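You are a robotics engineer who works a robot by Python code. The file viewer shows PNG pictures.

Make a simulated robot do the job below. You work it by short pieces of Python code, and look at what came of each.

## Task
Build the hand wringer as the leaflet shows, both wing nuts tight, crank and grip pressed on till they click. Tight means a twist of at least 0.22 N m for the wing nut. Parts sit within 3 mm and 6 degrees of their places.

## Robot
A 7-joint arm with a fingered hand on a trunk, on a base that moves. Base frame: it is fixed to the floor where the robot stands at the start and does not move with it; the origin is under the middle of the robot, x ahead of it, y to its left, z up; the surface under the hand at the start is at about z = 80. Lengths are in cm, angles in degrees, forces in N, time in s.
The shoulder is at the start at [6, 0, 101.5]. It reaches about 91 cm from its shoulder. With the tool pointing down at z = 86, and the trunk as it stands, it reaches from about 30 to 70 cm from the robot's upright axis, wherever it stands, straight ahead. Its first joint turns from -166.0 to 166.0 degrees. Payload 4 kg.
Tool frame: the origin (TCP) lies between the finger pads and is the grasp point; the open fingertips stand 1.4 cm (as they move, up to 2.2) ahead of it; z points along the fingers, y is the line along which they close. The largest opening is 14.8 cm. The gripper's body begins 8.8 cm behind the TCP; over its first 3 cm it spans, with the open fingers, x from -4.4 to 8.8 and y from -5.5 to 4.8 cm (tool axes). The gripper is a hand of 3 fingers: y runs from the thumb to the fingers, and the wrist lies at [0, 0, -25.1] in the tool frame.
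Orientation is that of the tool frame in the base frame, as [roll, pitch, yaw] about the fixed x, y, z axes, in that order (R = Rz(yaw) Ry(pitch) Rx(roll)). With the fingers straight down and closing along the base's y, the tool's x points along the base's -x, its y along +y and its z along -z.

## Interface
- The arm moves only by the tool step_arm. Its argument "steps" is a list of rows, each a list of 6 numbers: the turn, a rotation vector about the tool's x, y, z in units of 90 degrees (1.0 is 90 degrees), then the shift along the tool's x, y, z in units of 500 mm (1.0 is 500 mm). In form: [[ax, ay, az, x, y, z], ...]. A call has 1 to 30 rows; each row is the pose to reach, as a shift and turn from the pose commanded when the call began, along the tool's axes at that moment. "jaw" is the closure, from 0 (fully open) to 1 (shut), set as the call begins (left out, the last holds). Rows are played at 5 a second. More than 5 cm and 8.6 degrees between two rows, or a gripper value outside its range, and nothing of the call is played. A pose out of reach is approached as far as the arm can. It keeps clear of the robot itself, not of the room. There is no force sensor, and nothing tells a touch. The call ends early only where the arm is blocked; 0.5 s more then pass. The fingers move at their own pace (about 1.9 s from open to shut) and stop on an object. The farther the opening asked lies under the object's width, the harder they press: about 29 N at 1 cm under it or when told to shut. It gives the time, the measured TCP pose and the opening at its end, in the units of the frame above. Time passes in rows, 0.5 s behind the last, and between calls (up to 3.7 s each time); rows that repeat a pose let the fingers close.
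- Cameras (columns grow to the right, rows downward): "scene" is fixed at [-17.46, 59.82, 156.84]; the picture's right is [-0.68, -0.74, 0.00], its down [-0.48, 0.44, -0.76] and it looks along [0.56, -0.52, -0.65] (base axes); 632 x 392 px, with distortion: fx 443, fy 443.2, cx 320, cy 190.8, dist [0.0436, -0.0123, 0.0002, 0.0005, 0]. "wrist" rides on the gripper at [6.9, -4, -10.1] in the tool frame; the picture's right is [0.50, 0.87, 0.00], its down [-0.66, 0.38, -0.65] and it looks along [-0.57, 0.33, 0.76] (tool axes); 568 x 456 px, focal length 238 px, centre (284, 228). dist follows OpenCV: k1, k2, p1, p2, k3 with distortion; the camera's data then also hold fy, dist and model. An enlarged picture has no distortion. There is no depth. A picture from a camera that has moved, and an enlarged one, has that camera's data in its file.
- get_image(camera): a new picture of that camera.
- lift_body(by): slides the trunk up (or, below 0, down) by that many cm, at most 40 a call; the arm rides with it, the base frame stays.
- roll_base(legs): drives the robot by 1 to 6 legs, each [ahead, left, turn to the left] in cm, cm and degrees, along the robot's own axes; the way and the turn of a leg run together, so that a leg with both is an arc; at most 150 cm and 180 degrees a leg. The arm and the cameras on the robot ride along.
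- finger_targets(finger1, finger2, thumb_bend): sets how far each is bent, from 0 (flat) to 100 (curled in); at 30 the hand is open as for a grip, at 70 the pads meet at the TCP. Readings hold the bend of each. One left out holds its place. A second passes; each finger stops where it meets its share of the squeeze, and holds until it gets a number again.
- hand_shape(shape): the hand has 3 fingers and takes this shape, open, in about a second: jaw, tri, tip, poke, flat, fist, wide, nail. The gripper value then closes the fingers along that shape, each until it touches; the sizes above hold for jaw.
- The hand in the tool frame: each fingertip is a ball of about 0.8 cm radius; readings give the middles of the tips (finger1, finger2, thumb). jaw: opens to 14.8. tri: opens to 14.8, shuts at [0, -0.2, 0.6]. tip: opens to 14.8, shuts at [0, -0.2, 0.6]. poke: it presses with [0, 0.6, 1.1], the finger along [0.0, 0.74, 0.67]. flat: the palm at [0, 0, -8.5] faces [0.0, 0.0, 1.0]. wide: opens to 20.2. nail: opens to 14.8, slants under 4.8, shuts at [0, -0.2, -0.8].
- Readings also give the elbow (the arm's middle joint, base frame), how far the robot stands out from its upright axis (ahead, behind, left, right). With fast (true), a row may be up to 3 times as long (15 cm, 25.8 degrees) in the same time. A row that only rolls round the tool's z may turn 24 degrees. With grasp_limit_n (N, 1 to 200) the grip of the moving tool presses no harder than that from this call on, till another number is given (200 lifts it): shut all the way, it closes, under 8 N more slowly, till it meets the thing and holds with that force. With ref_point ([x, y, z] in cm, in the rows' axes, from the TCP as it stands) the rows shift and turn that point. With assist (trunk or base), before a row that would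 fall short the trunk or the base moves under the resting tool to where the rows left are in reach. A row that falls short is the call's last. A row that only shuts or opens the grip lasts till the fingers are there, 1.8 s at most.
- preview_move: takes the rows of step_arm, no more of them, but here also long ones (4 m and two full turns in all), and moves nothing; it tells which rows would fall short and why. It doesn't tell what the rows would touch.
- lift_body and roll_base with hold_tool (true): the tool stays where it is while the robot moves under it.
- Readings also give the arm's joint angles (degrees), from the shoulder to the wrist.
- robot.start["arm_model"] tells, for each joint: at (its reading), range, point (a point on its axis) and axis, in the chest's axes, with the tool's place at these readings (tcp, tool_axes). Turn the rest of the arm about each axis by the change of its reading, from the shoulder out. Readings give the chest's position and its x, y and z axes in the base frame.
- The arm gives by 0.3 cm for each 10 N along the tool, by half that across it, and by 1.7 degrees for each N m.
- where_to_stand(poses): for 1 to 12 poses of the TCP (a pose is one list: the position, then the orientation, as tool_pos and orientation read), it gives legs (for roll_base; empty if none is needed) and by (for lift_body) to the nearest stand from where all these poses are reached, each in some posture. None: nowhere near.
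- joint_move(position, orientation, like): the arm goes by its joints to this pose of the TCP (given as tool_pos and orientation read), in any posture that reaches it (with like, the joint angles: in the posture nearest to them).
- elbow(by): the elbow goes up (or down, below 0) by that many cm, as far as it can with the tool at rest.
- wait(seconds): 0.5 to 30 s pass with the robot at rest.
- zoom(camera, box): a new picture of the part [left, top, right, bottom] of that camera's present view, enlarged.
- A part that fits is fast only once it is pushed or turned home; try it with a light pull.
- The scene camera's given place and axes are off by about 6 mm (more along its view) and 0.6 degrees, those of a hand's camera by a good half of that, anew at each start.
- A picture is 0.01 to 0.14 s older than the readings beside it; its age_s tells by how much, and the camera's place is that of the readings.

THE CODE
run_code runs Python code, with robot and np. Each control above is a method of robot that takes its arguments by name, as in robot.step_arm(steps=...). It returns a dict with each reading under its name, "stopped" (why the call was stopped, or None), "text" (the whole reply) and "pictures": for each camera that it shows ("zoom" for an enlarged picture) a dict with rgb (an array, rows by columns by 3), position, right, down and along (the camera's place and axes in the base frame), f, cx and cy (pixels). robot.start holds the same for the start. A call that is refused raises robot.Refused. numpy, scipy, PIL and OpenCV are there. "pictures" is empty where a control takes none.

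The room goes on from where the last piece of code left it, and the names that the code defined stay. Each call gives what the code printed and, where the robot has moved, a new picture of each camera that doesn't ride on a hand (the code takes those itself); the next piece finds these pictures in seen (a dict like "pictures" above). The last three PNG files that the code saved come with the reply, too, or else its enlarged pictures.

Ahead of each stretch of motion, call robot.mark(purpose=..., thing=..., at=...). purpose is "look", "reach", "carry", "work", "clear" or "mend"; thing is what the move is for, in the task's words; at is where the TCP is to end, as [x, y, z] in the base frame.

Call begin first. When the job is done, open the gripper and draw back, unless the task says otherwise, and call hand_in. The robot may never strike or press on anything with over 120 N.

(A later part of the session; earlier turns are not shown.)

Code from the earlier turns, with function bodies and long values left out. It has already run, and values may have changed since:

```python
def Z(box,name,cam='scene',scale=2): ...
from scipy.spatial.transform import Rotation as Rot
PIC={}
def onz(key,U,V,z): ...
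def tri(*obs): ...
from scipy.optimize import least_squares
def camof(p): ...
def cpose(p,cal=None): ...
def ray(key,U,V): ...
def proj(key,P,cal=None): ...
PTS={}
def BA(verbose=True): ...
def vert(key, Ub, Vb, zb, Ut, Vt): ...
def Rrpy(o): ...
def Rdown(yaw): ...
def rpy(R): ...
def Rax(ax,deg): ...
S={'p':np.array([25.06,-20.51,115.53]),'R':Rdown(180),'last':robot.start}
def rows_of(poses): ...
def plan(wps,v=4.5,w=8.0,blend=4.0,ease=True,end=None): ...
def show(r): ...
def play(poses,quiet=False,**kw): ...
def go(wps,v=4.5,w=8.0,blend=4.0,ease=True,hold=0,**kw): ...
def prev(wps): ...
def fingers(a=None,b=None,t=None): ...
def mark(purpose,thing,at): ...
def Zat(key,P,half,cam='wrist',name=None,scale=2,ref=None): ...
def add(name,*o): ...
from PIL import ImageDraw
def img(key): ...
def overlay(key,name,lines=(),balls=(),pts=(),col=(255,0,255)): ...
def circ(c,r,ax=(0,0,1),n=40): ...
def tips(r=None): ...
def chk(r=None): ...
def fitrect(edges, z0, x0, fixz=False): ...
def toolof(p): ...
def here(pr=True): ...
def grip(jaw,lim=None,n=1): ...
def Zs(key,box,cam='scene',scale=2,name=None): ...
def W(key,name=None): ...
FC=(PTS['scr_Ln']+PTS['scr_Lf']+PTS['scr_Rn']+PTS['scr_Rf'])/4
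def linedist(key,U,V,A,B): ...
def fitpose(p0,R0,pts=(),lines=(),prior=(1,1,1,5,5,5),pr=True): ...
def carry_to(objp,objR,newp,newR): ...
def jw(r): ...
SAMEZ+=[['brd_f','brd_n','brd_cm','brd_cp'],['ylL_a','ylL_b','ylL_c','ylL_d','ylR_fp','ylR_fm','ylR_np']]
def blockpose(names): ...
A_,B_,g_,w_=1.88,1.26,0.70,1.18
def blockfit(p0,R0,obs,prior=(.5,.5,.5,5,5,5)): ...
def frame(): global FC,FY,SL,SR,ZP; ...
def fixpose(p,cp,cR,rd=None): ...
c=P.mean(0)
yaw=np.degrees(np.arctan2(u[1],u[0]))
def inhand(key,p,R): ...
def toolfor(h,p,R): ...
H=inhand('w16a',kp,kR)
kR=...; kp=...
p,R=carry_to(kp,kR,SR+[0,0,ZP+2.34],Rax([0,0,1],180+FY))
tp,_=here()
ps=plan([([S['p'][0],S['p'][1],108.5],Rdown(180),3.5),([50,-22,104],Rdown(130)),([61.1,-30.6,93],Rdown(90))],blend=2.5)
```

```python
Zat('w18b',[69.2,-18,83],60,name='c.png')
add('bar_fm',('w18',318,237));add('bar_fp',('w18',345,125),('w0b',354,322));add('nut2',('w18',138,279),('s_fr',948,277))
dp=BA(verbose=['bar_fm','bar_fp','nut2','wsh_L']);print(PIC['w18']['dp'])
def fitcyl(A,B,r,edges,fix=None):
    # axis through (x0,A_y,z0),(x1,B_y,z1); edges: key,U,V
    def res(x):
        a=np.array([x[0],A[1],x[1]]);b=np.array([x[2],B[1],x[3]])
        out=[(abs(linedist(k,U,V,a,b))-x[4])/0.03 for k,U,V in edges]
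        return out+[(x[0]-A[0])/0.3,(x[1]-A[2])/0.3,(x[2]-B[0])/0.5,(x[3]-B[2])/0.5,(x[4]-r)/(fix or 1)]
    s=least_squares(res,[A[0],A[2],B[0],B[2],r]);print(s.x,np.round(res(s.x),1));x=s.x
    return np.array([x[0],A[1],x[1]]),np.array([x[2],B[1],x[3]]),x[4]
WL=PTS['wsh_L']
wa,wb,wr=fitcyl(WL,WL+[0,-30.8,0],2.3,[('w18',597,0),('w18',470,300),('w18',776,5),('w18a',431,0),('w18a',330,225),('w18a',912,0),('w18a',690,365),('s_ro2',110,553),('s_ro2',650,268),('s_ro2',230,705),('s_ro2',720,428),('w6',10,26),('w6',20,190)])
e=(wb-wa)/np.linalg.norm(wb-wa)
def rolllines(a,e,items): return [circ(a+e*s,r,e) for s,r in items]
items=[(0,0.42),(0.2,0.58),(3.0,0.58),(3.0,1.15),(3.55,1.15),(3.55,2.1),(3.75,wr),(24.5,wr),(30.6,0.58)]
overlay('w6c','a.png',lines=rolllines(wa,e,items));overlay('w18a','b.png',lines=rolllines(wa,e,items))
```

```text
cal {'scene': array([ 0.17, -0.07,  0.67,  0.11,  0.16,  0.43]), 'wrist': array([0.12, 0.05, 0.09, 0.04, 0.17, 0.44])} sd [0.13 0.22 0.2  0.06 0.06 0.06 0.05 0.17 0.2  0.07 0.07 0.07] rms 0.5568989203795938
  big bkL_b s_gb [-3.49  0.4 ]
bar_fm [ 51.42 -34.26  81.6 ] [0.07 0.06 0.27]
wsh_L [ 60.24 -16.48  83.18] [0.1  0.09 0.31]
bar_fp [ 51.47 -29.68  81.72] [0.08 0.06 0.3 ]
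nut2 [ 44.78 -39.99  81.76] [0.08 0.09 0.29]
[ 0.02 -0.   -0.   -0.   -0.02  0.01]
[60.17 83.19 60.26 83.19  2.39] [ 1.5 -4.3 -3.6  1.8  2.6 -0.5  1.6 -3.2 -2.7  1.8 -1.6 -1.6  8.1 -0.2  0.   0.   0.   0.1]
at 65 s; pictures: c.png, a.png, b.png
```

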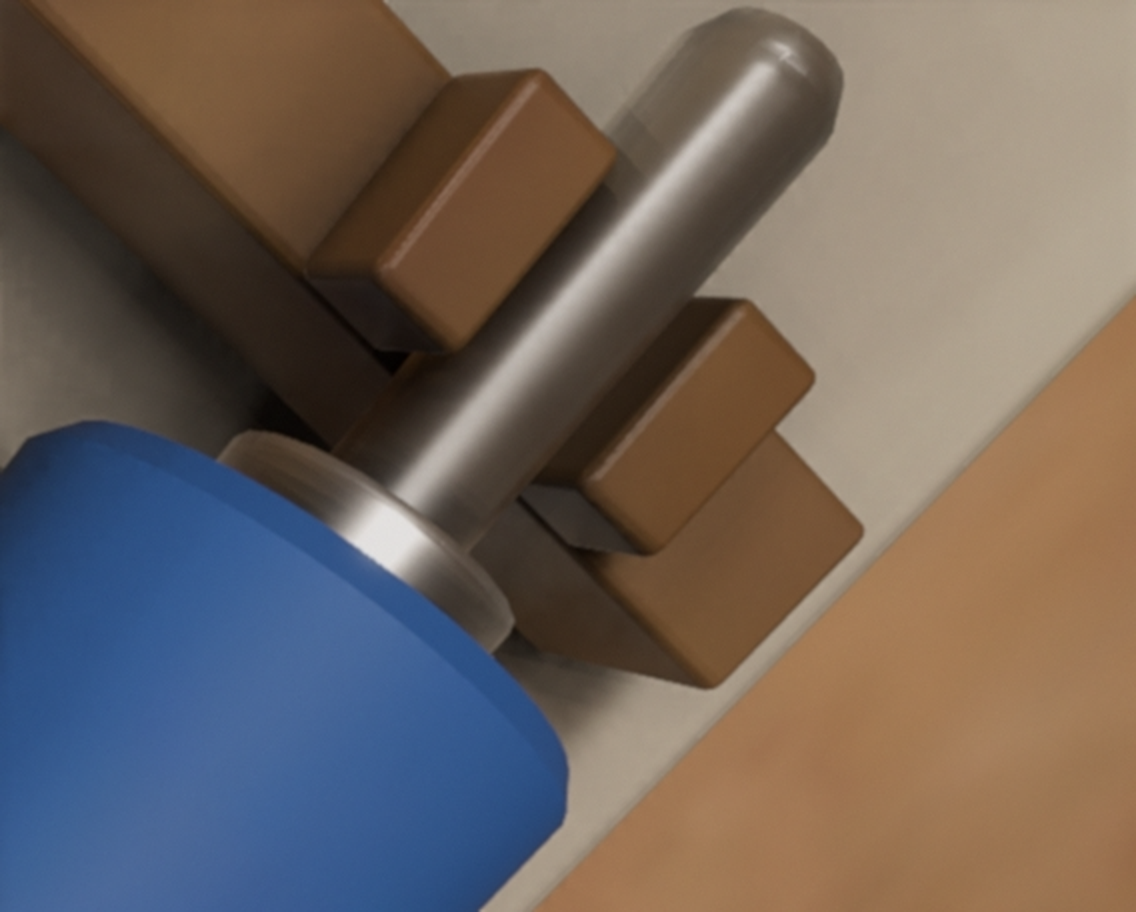

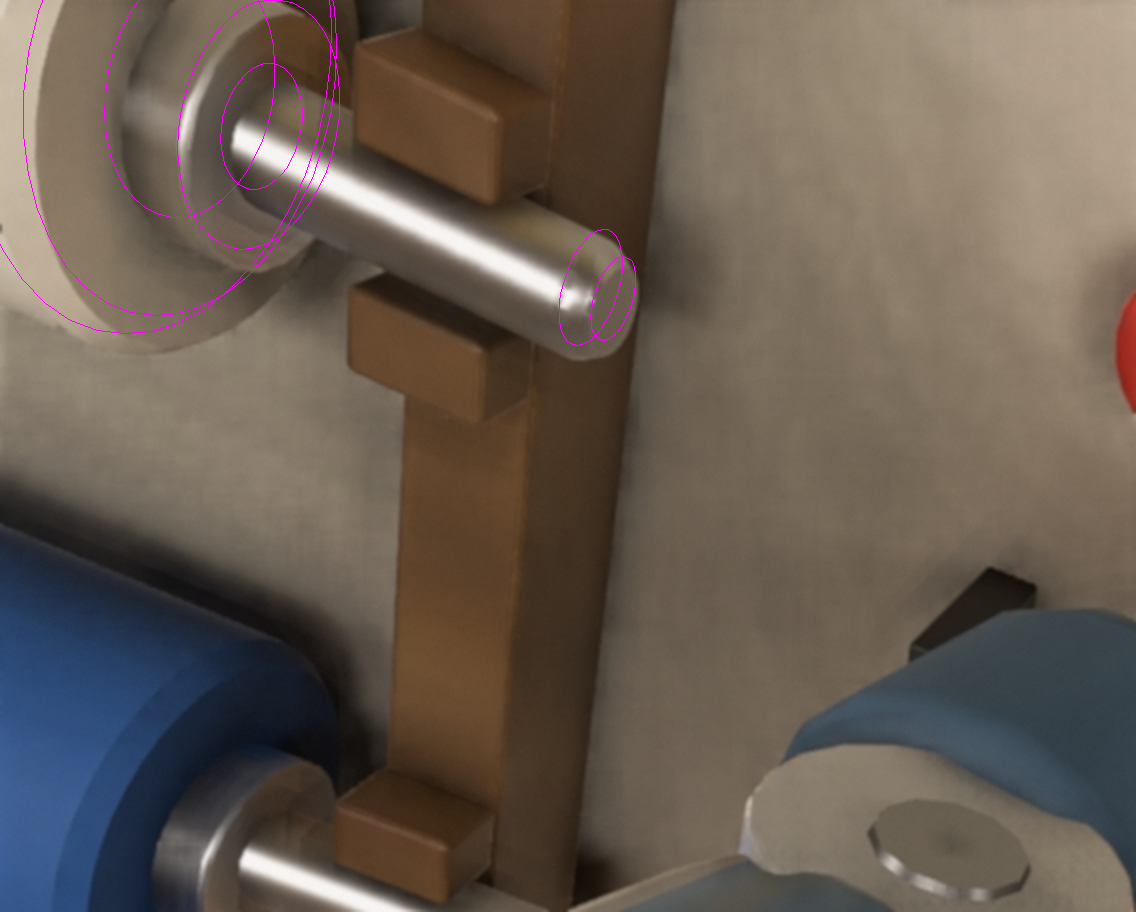

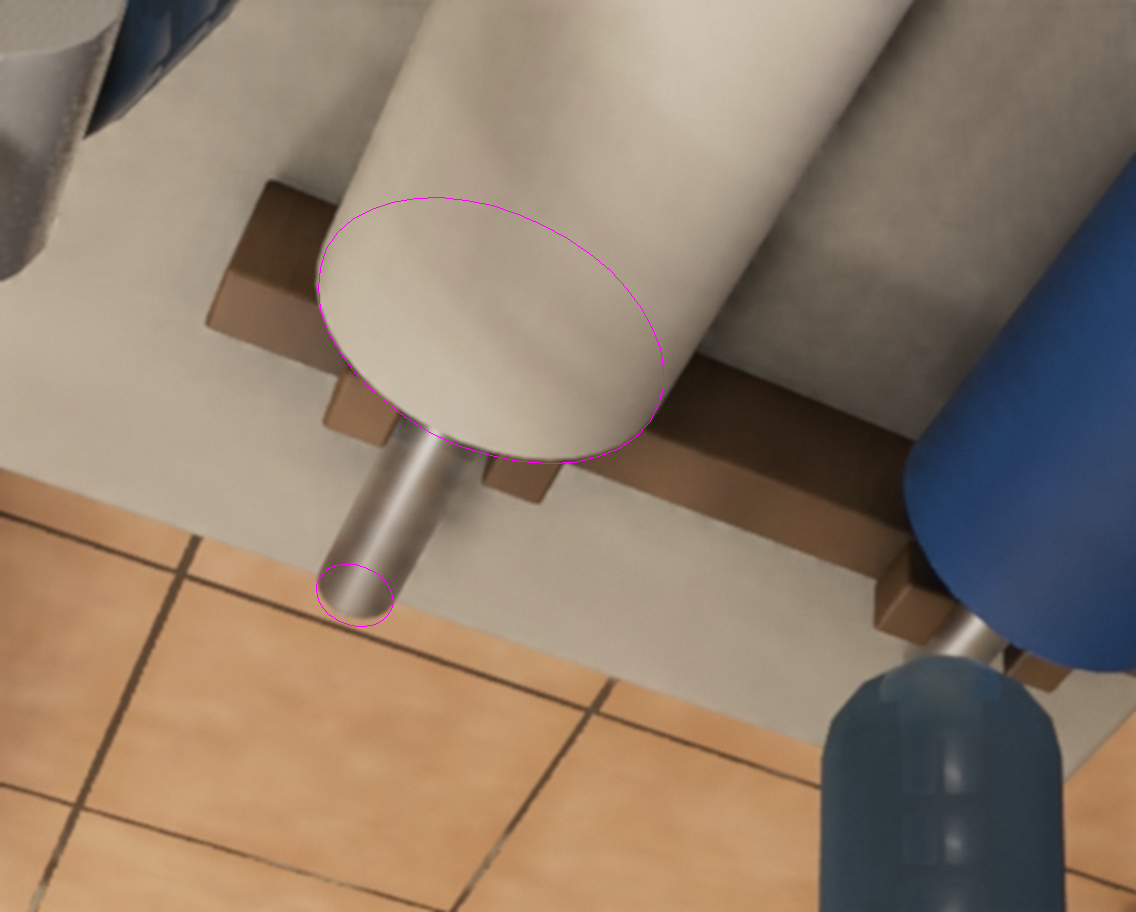

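```python
R=Rdown(90.1);G=np.array([60.98,-30.5,83.25])
go([(G+[0,0,3.5],R,2.8),(G,R,1.5)],blend=1,grasp_limit_n=30)
here()
fingers(50.5,50.5,64)
here()
W('w19','a.png');Zat('s19',G,50,'scene','b.png')
```

```text
t 66.3 pos [ 61.1  -30.55  83.2 ] ori [180.0, 0.1, 90.0] | err [ 0.12 -0.05 -0.05] [-0.1 -0.  -0.1] | open 8.99 bend [46.0, 46.0, 46.0] | q [43.1, 64.4, 37.4, 48.1, -34.6, 75.8, -15.1] trunk [-45.0, 14.0] stopped None
tool by camera [ 60.96 -30.47  83.23] err [-0.02  0.03 -0.02] [-0.29 -0.02 -0.2 ]
t 67.8 pos [ 61.01 -30.51  83.28] ori [180.0, 0.2, 90.0] | err [ 0.03 -0.01  0.03] [-0.2 -0.  -0.1] | open 5.5 bend [50.0, 49.0, 61.0] | q [43.1, 64.2, 37.4, 48.2, -34.6, 75.9, -15.1] trunk [-45.0, 14.0] stopped None
tips [[3.93, 2.4, 0.65], [-3.99, 2.41, 0.63], [0.03, -3.42, 0.96]]
tool by camera [ 60.86 -30.59  83.3 ] err [-0.12 -0.09  0.05] [-0.28 -0.12 -0.17]
at 68 s; pictures: scene, a.png, b.png
```

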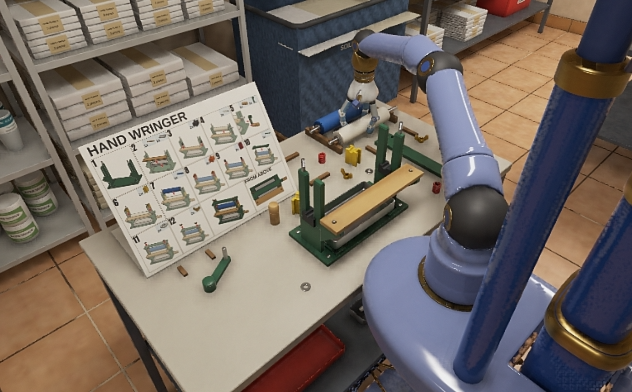

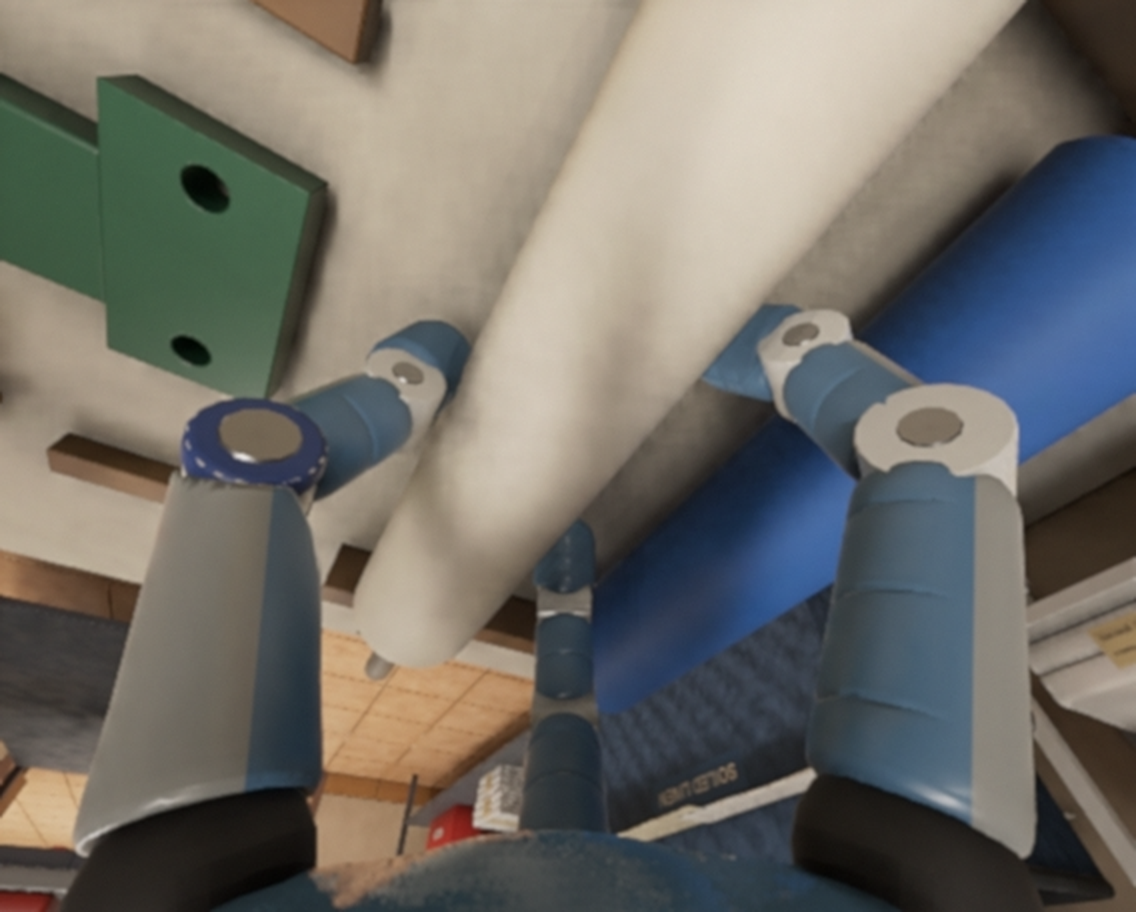

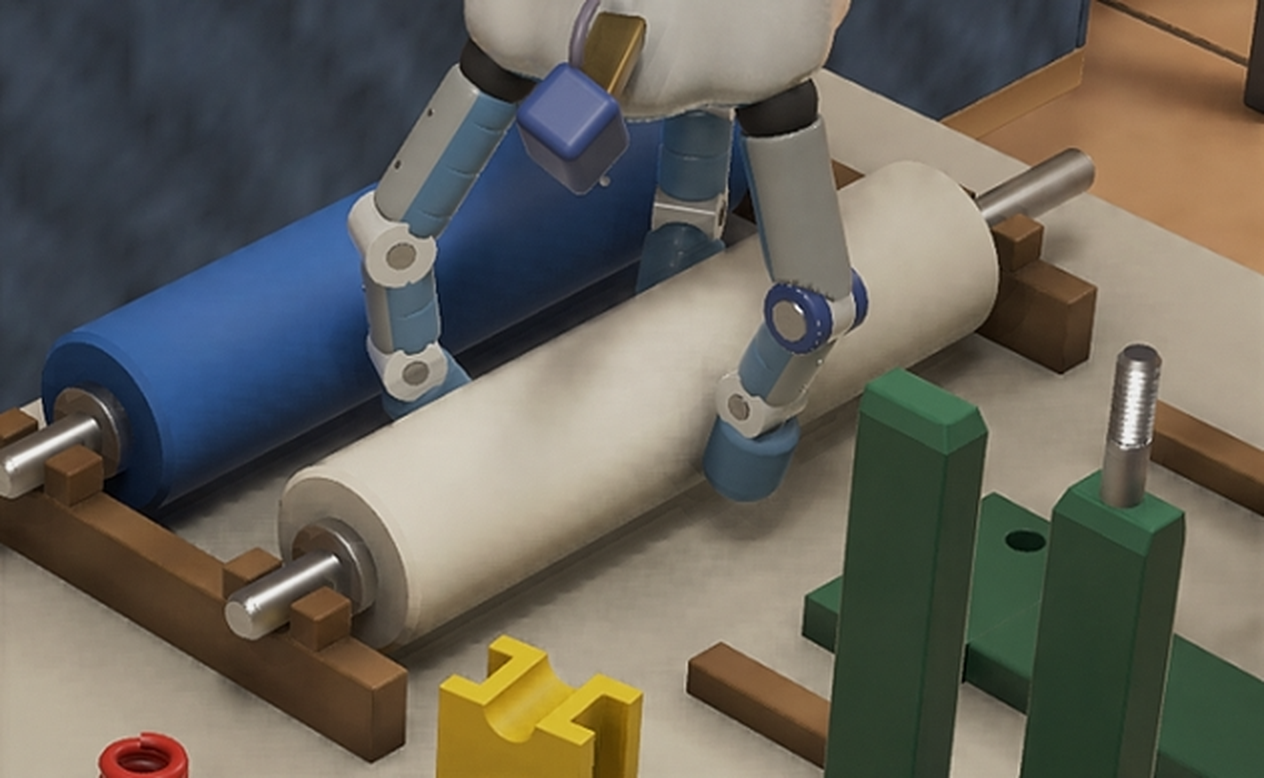

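```python
from scipy.ndimage import map_coordinates, gaussian_filter
_IMG={}
def fimg(key):
    p=PIC[key]
    if _IMG.get(key,(None,))[0] is not p['rgb']: _IMG[key]=(p['rgb'],gaussian_filter(np.array(img(key),float),(1.2,1.2,0)))
    return _IMG[key][1]
def snap(key,q,n,rng):
    I=fimg(key);t=np.arange(-rng,rng+0.01,0.5);tg=np.stack([-n[:,1],n[:,0]],1)
    g=0
    for o in (-3,0,3):
        xy=q[:,None,:]+t[None,:,None]*n[:,None,:]+o*tg[:,None,:]-0.5
        v=np.stack([map_coordinates(I[...,c],[xy[...,1],xy[...,0]],order=1,mode='nearest') for c in range(3)],-1)
        g=g+np.gradient(v,axis=1)
    g=np.linalg.norm(g,axis=-1)/3*2
    w=g*np.exp(-0.5*(t/(1.2*rng))**2);i=w.argmax(1)
    ok=(g[np.arange(len(i)),i]>1.5)&(i>0)&(i<len(t)-1)&(q[:,0]>6)&(q[:,1]>6)&(q[:,0]<I.shape[1]-6)&(q[:,1]<I.shape[0]-6)
    return t[i],ok
def cyl_sil(o,a,e,s0,s1,r,n=14,sides=(1,-1)):
    v=o-a;v=v-e*(v@e);D=np.linalg.norm(v);v/=D;w=np.cross(e,v);cs=r/D;sn=np.sqrt(1-cs*cs);out=[]
    for sg in sides:
        off=r*(cs*v+sg*sn*w)
        for s in np.linspace(s0,s1,n): out.append((a+e*s+off,e))
    return out
def arc(o,a,e,s,r,mode,n=16):
    """mode 'all', 'near' (half toward the camera) or 'far'"""
    v=o-a;v=v-e*(v@e);v/=np.linalg.norm(v);w=np.cross(e,v)
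    th={'all':np.linspace(0,360,n,endpoint=False),'near':np.linspace(-65,65,n),'far':np.linspace(115,245,n)}[mode]
    return [(a+e*s+r*(np.cos(t)*v+np.sin(t)*w),-np.sin(t)*v+np.cos(t)*w) for t in np.radians(th)]
def seg(A,B,n=8):
    A=np.array(A,float);B=np.array(B,float);e=(B-A)/np.linalg.norm(B-A);return [(A+(B-A)*t,e) for t in np.linspace(0.12,0.88,n)]
def edgefit(p0,R0,model,keys,prior=(.5,.5,.5,3,3,3),rngs=(22,12,7,5),save=None,pr=True):
    """model(key,o,p,R) -> list of (point, tangent) in the base frame"""
    x=np.zeros(6)
    pose=lambda x:(np.array(p0,float)+x[:3],Rot.from_rotvec(np.radians(x[3:])).as_matrix()@R0)
    for rng in rngs:
        p,R=pose(x);data=[]
        for k in keys:
            o,_=cpose(PIC[k]);m=model(k,o,p,R);P=np.array([a for a,b in m]);T=np.array([b for a,b in m])
            q=proj(k,P);t=proj(k,P+0.02*T)-q;t/=np.linalg.norm(t,axis=1)[:,None];n=np.stack([-t[:,1],t[:,0]],1)
            d,ok=snap(k,q,n,rng);sg=np.maximum(1.5,0.025*PIC[k]['f']*PIC[k]['scale']/np.linalg.norm(P-o,axis=1))
            data.append((k,((P-p)@R)[ok],(q+n*d[:,None])[ok],n[ok],sg[ok]))
        def res(x):
            p,R=pose(x)
            return np.concatenate([np.sum((proj(k,p+L@R.T)-q)*n,1)/sg for k,L,q,n,sg in data if len(L)]+[x/np.array(prior)])
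        s=least_squares(res,x,loss='cauchy',f_scale=max(1.0,rng/8));x=s.x
    p,R=pose(x);r=res(x)[:-6]
    if pr: print('pos',p,'rpy',rpy(R),'delta',x,'sd',np.sqrt(np.diag(np.linalg.pinv(s.jac.T@s.jac))),'n',len(r),'inl',int((abs(r)<1.5).sum()))
    if save:
        for (k,L,q,n,sg),name in zip(data,save):
            if not name: continue
            im=img(k);d=ImageDraw.Draw(im);o,_=cpose(PIC[k])
            for u,v in proj(k,np.array([a for a,b in model(k,o,p,R)])): d.ellipse([u-2,v-2,u+2,v+2],fill=(255,0,255))
            for u,v in q: d.ellipse([u-1,v-1,u+1,v+1],fill=(0,255,0))
            im.save(name)
    return p,R
LONG=16.6
def roller(k,o,p,R):
    e=R[:,0]  # toward the robot's right
    m=cyl_sil(o,p,e,-10,10,2.39,24)
    if camof(PIC[k])=='scene':
        m+=cyl_sil(o,p,e,-13.7,-11.4,0.58,6)+arc(o,p,e,-14.0,0.40,'all',10)+arc(o,p,e,-11.05,1.12,'all',12)+arc(o,p,e,-10.55,2.15,'all',20)+arc(o,p,e,10.37,2.39,'near',12)+cyl_sil(o,p,e,12.8,LONG-0.3,0.58,6)+arc(o,p,e,LONG-0.2,0.58,'near',6)
    else: m+=arc(o,p,e,10.37,2.39,'near',16)
    return m
mark('carry','white roller',[36,0.6,91])
go([(S['p']+[0,0,5],S['R'],1.8)])
here();print(S['last']['fingertips'])
W('w20');Zat('w20a',[60.3,-41,88.3],70);Zat('s20a',[60.3,-19,88.2],35,'scene');Zat('s20b',[60.3,-43,88.2],35,'scene')
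rp,rR=edgefit([60.33,-30.48,88.1],Rax([0,0,1],-89.9),roller,['w20','s20a','s20b','w20a'],prior=(.5,.5,.5,3,.01,3),save=['a.png','b.png','c.png'])
```

```text
t 69.2 pos [ 60.94 -30.5   88.29] ori [180.0, 0.1, 90.0] | err [-0.04  0.    0.04] [-0.1 -0.  -0.1] | open 5.51 bend [50.0, 50.0, 61.0] | q [42.1, 61.6, 37.5, 43.7, -33.0, 82.0, -16.8] trunk [-45.0, 14.0] stopped None
tool by camera [ 61.07 -30.64  88.29] err [ 0.09 -0.14  0.04] [-0.27  0.01 -0.16]
[[3.91, 2.29, 0.61], [-4.01, 2.33, 0.49], [0.02, -3.53, 1.18]]
pos [ 60.47 -30.43  88.  ] rpy [  0.    -1.   -90.29] delta [ 0.14  0.05 -0.1  -1.   -0.   -0.39] sd [0.01 0.01 0.01 0.03 0.01 0.03] n 217 inl 190
at 69 s; pictures: scene, a.png, b.png, c.png
```

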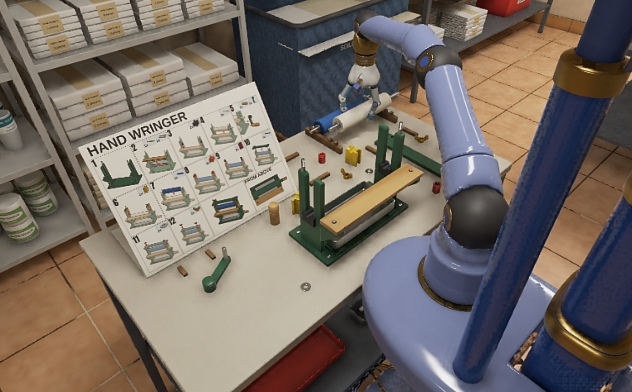

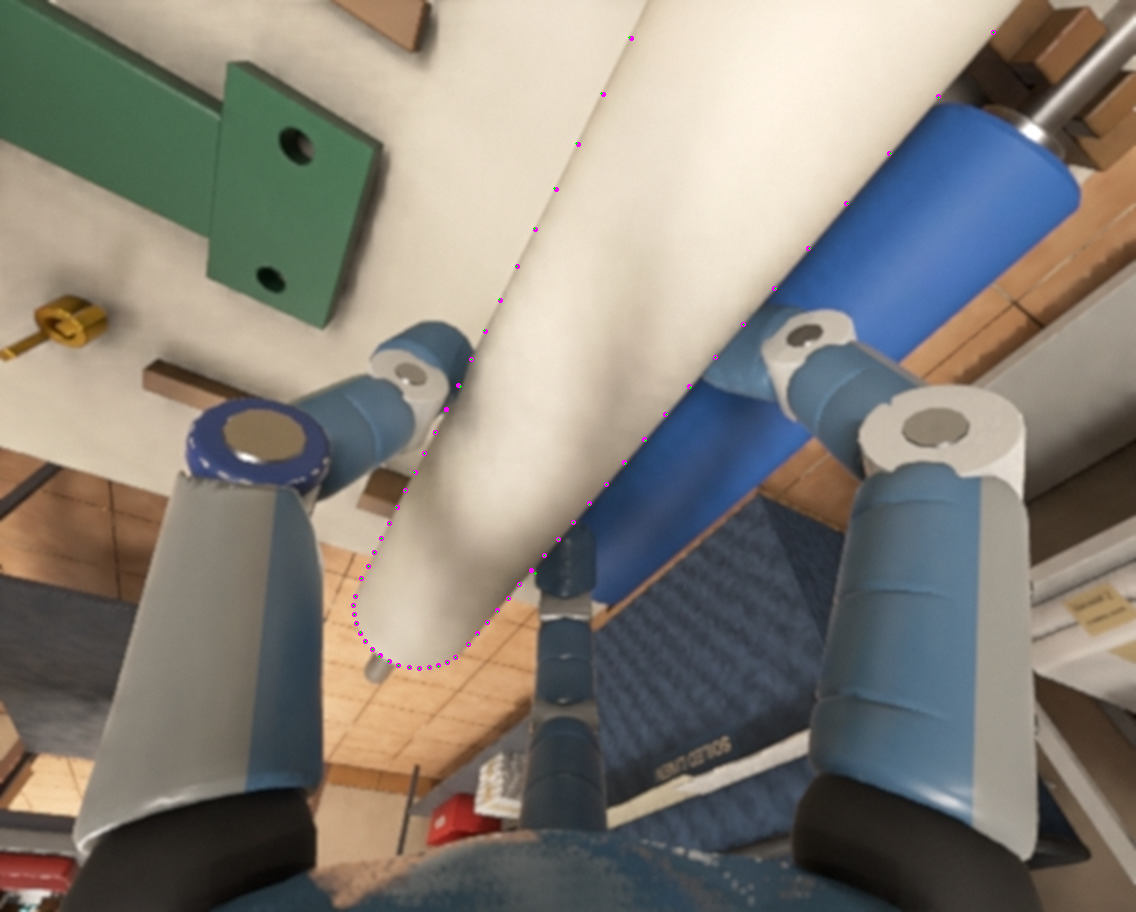

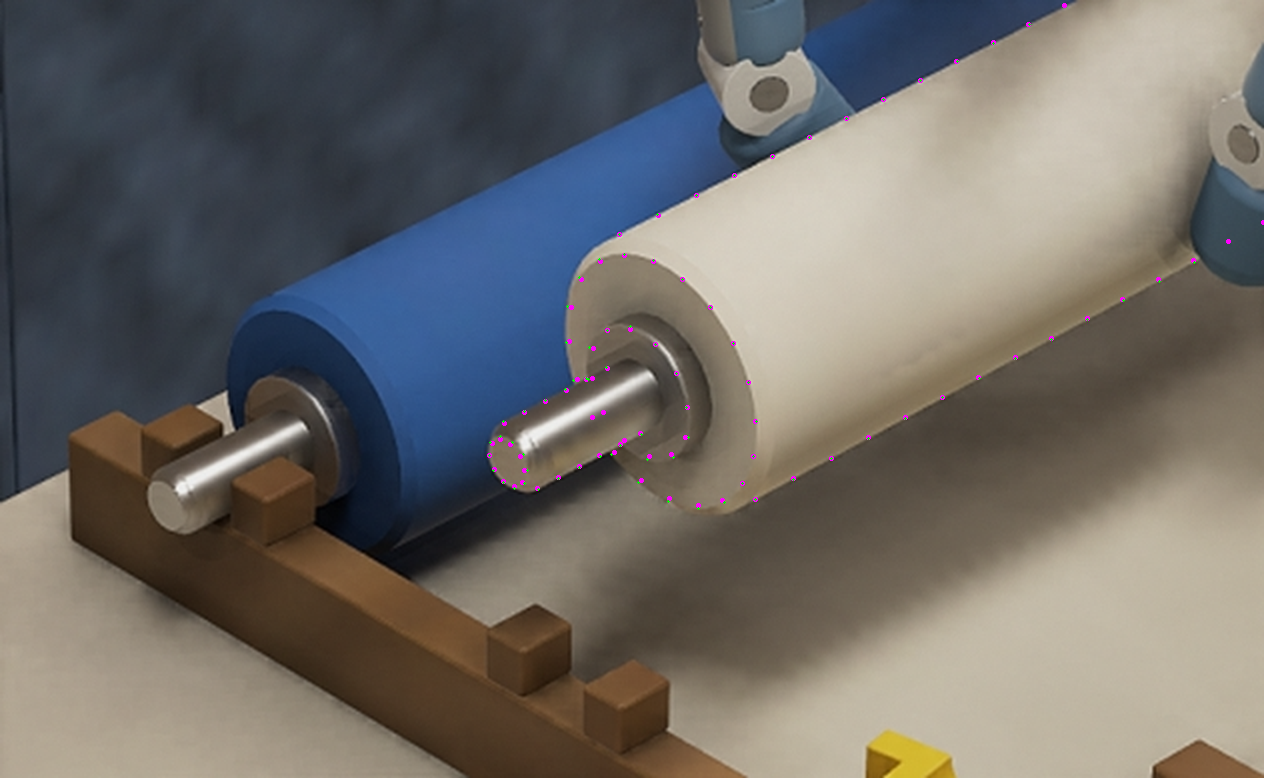

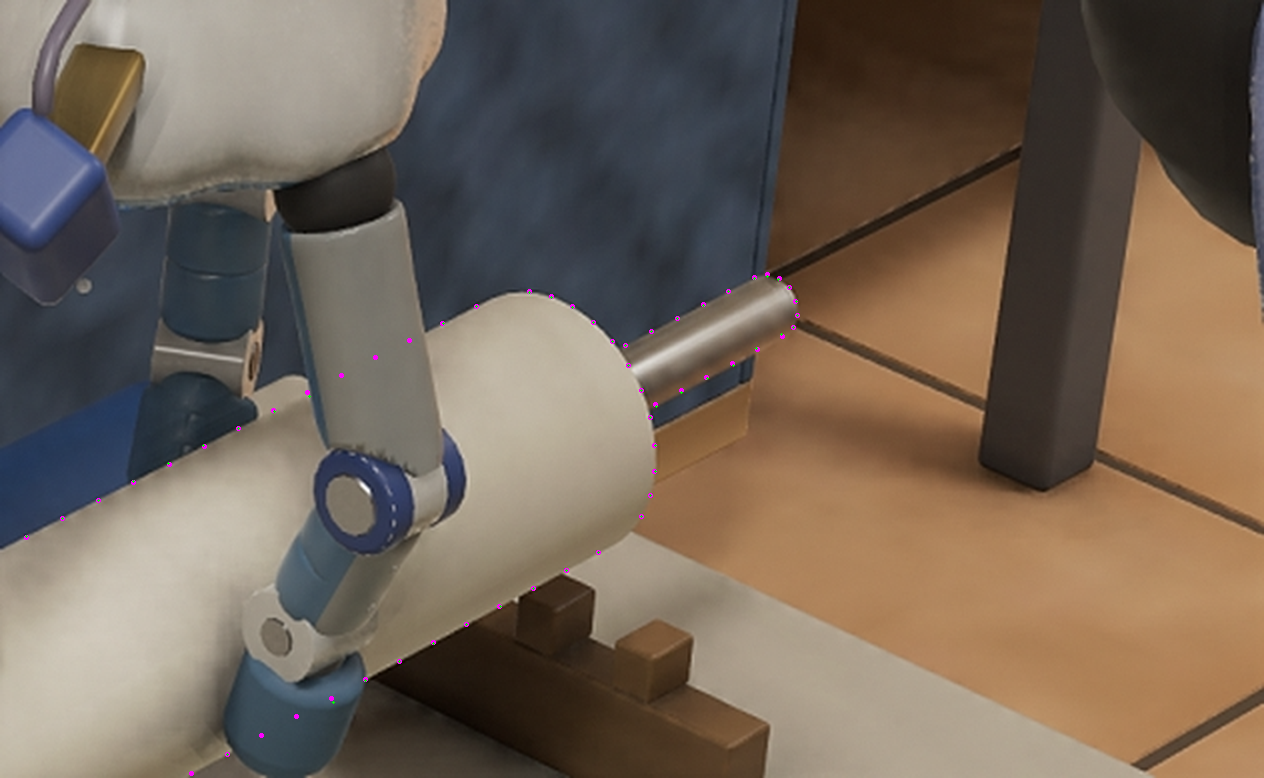

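```python
H=inhand('w20',rp,rR);print(H[0],rpy(H[1]))
def rollerR(tilt): return Rax([0,0,1],FY)@Rax([0,1,0],tilt)@Rax([0,0,1],-90)
wp=[toolfor(H,[53,-25,99],rollerR(8)),toolfor(H,[44,-2,107],rollerR(28)),toolfor(H,FC+[0,0,107.3],rollerR(35)),toolfor(H,FC+[0,0,103.2],rollerR(35))+(2.0,)]
prev(wp+[toolfor(H,FC+[0,0,91],rollerR(35))])
go([(S['p']+[-1,0.5,4],S['R'])]+wp,blend=3)
here();print(S['last']['fingertips'])
def rollerlook(tag,z,R0,**kw):
    W('w'+tag);Zat('w'+tag+'a',FC+[0,-10,z],70);Zat('s'+tag+'a',FC+[0,11,z],32,'scene');Zat('s'+tag+'b',FC+[0,-12,z],32,'scene')
    return edgefit(FC+[0,0,z],R0,roller,['w'+tag,'s'+tag+'a','s'+tag+'b','w'+tag+'a'],prior=(.5,.5,.5,3,.01,3),save=['a.png','b.png','c.png'],**kw)
rp,rR=rollerlook('21',103.2,rollerR(35));print(rp-FC,rR[:,0]*12.5)
```

```text
[ 0.11 -0.52  0.27] [-179.99    0.84 -179.72]
every row is in reach
fingertips at the last pose, as now bent (base frame): [[37.5, 4.4, 89.2], [37.5, -3.5, 89.1], [32.4, 0.4, 92.0]]
t 72.4 pos [ 36.     0.47 103.06] ori [-145.0, -0.7, 90.0] | err [ 0.09  0.01 -0.06] [-0.15 -0.01  0.17] | open 5.48 bend [50.0, 50.0, 61.0] | q [37.2, 22.4, 48.3, 96.2, -8.2, 103.2, 14.3] trunk [-45.0, 14.0] stopped None
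tool by camera [ 36.01   0.53 102.99] err [ 0.1   0.07 -0.14] [-0.18  0.1   0.2 ]
[[3.81, 2.39, 0.64], [-4.02, 2.2, 0.58], [0.02, -3.53, 1.18]]
pos [ 35.18   0.71 103.27] rpy [-35.    -0.35 -90.01] delta [-0.14  0.14  0.07 -0.35 -0.   -0.1 ] sd [0.01 0.01 0.01 0.05 0.01 0.04] n 128 inl 93
[ -0.14   0.14 103.27] [ -0.   -12.5    0.08]
at 72 s; pictures: scene, a.png, b.png, c.png
```

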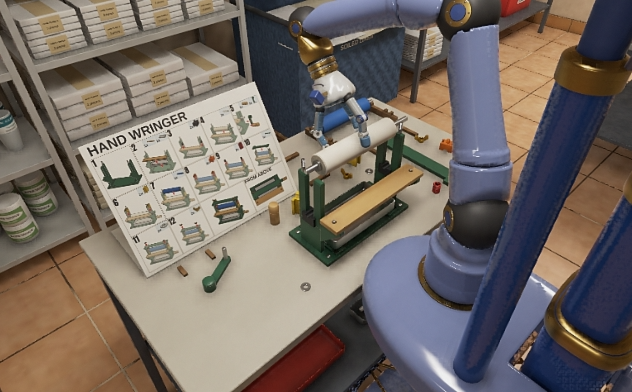

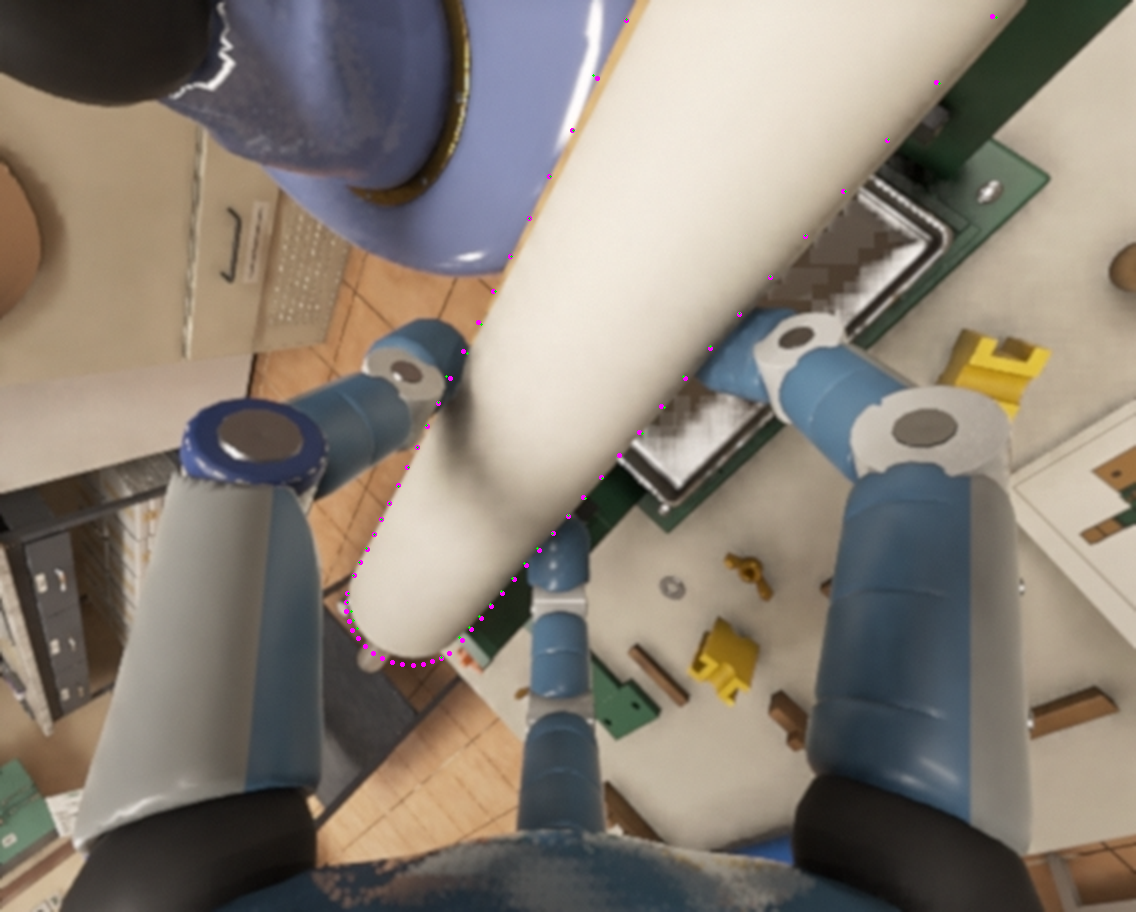

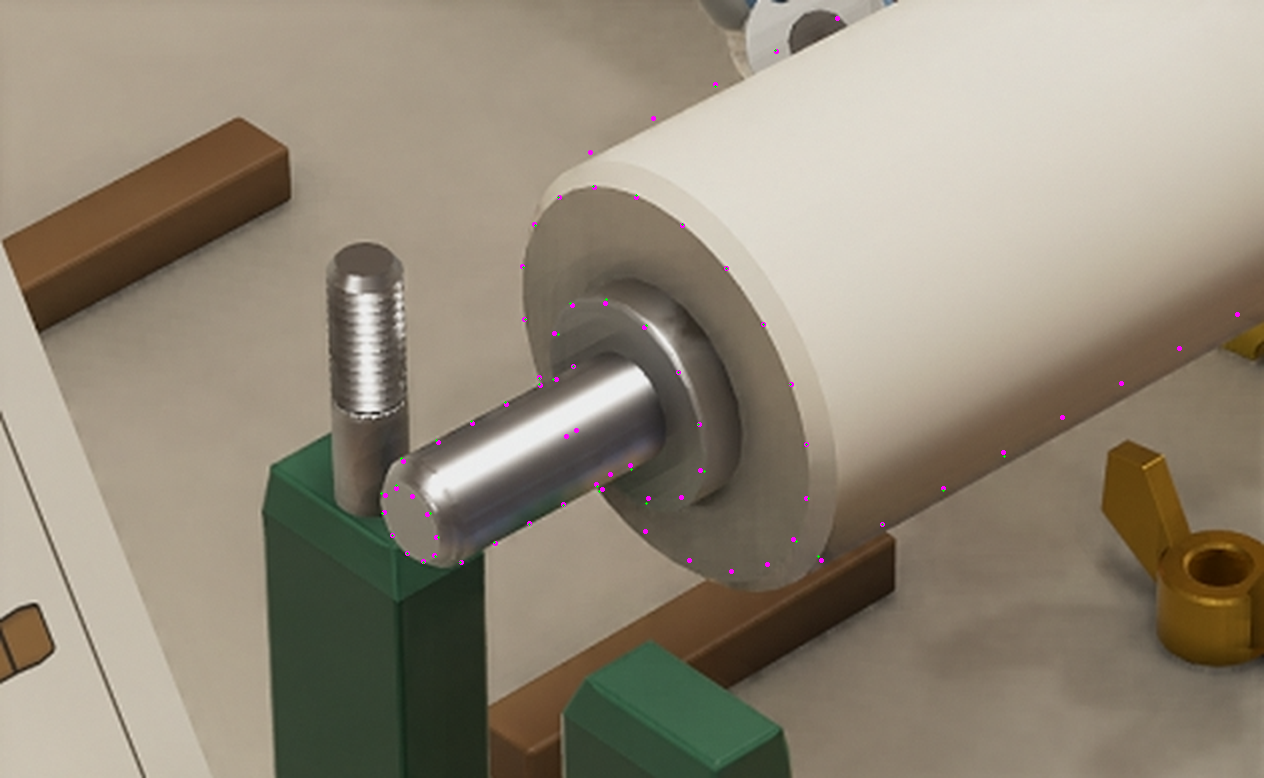

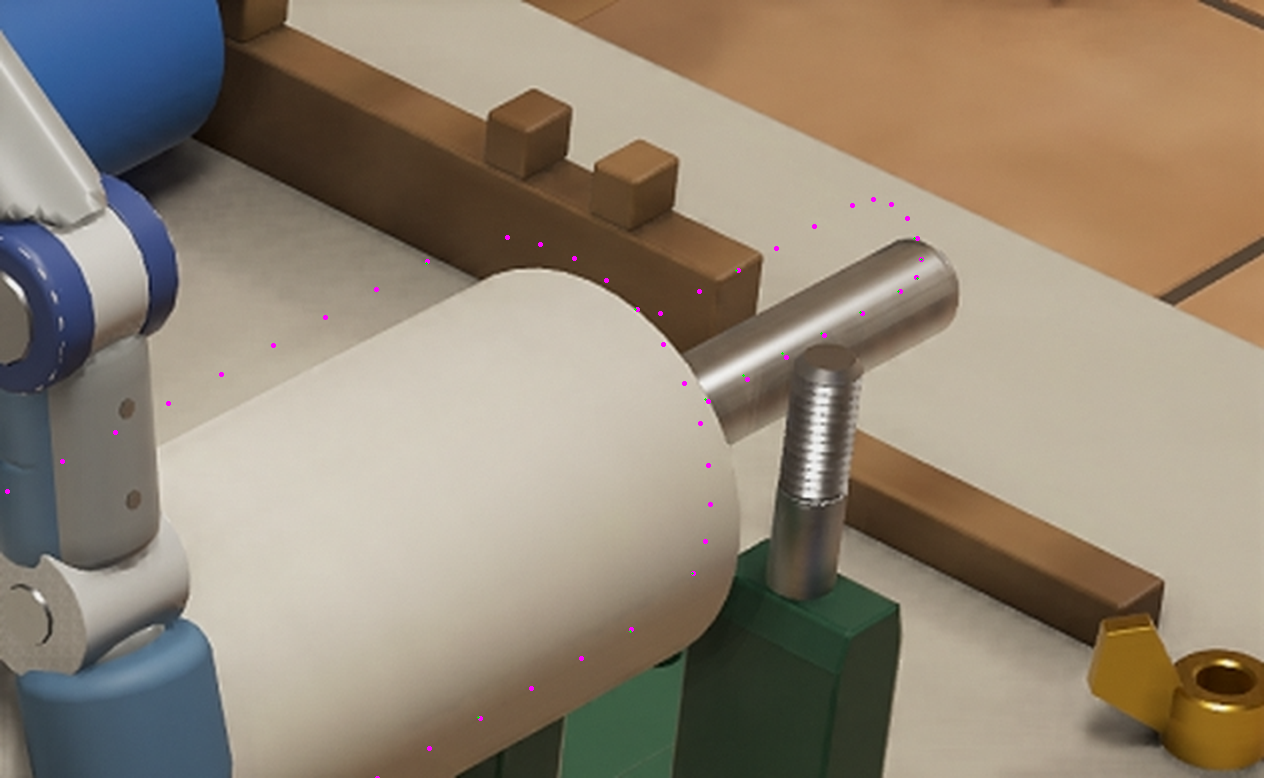

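```python
Zat('w21c',[45,-15,81],70,name='a.png');Zat('w21d',[42,11,82],70,name='b.png')
rp,rR=edgefit(FC+[0,0,103.2],rollerR(35),roller,['w21','s21a','s21b','w21a'],prior=(.5,.5,.5,3,.01,3),rngs=(70,50,30,20,12,7,5),save=[None,None,'c.png']);print(rp-FC,rR[:,0]*12.5)
```

```text
pos [ 35.15   0.43 102.93] rpy [-35.    -0.05 -91.41] delta [-0.18 -0.14 -0.27 -0.05  0.   -1.5 ] sd [0.01 0.01 0.01 0.04 0.01 0.03] n 180 inl 149
[ -0.18  -0.14 102.93] [ -0.31 -12.5    0.01]
at 72 s; pictures: a.png, b.png, c.png
```

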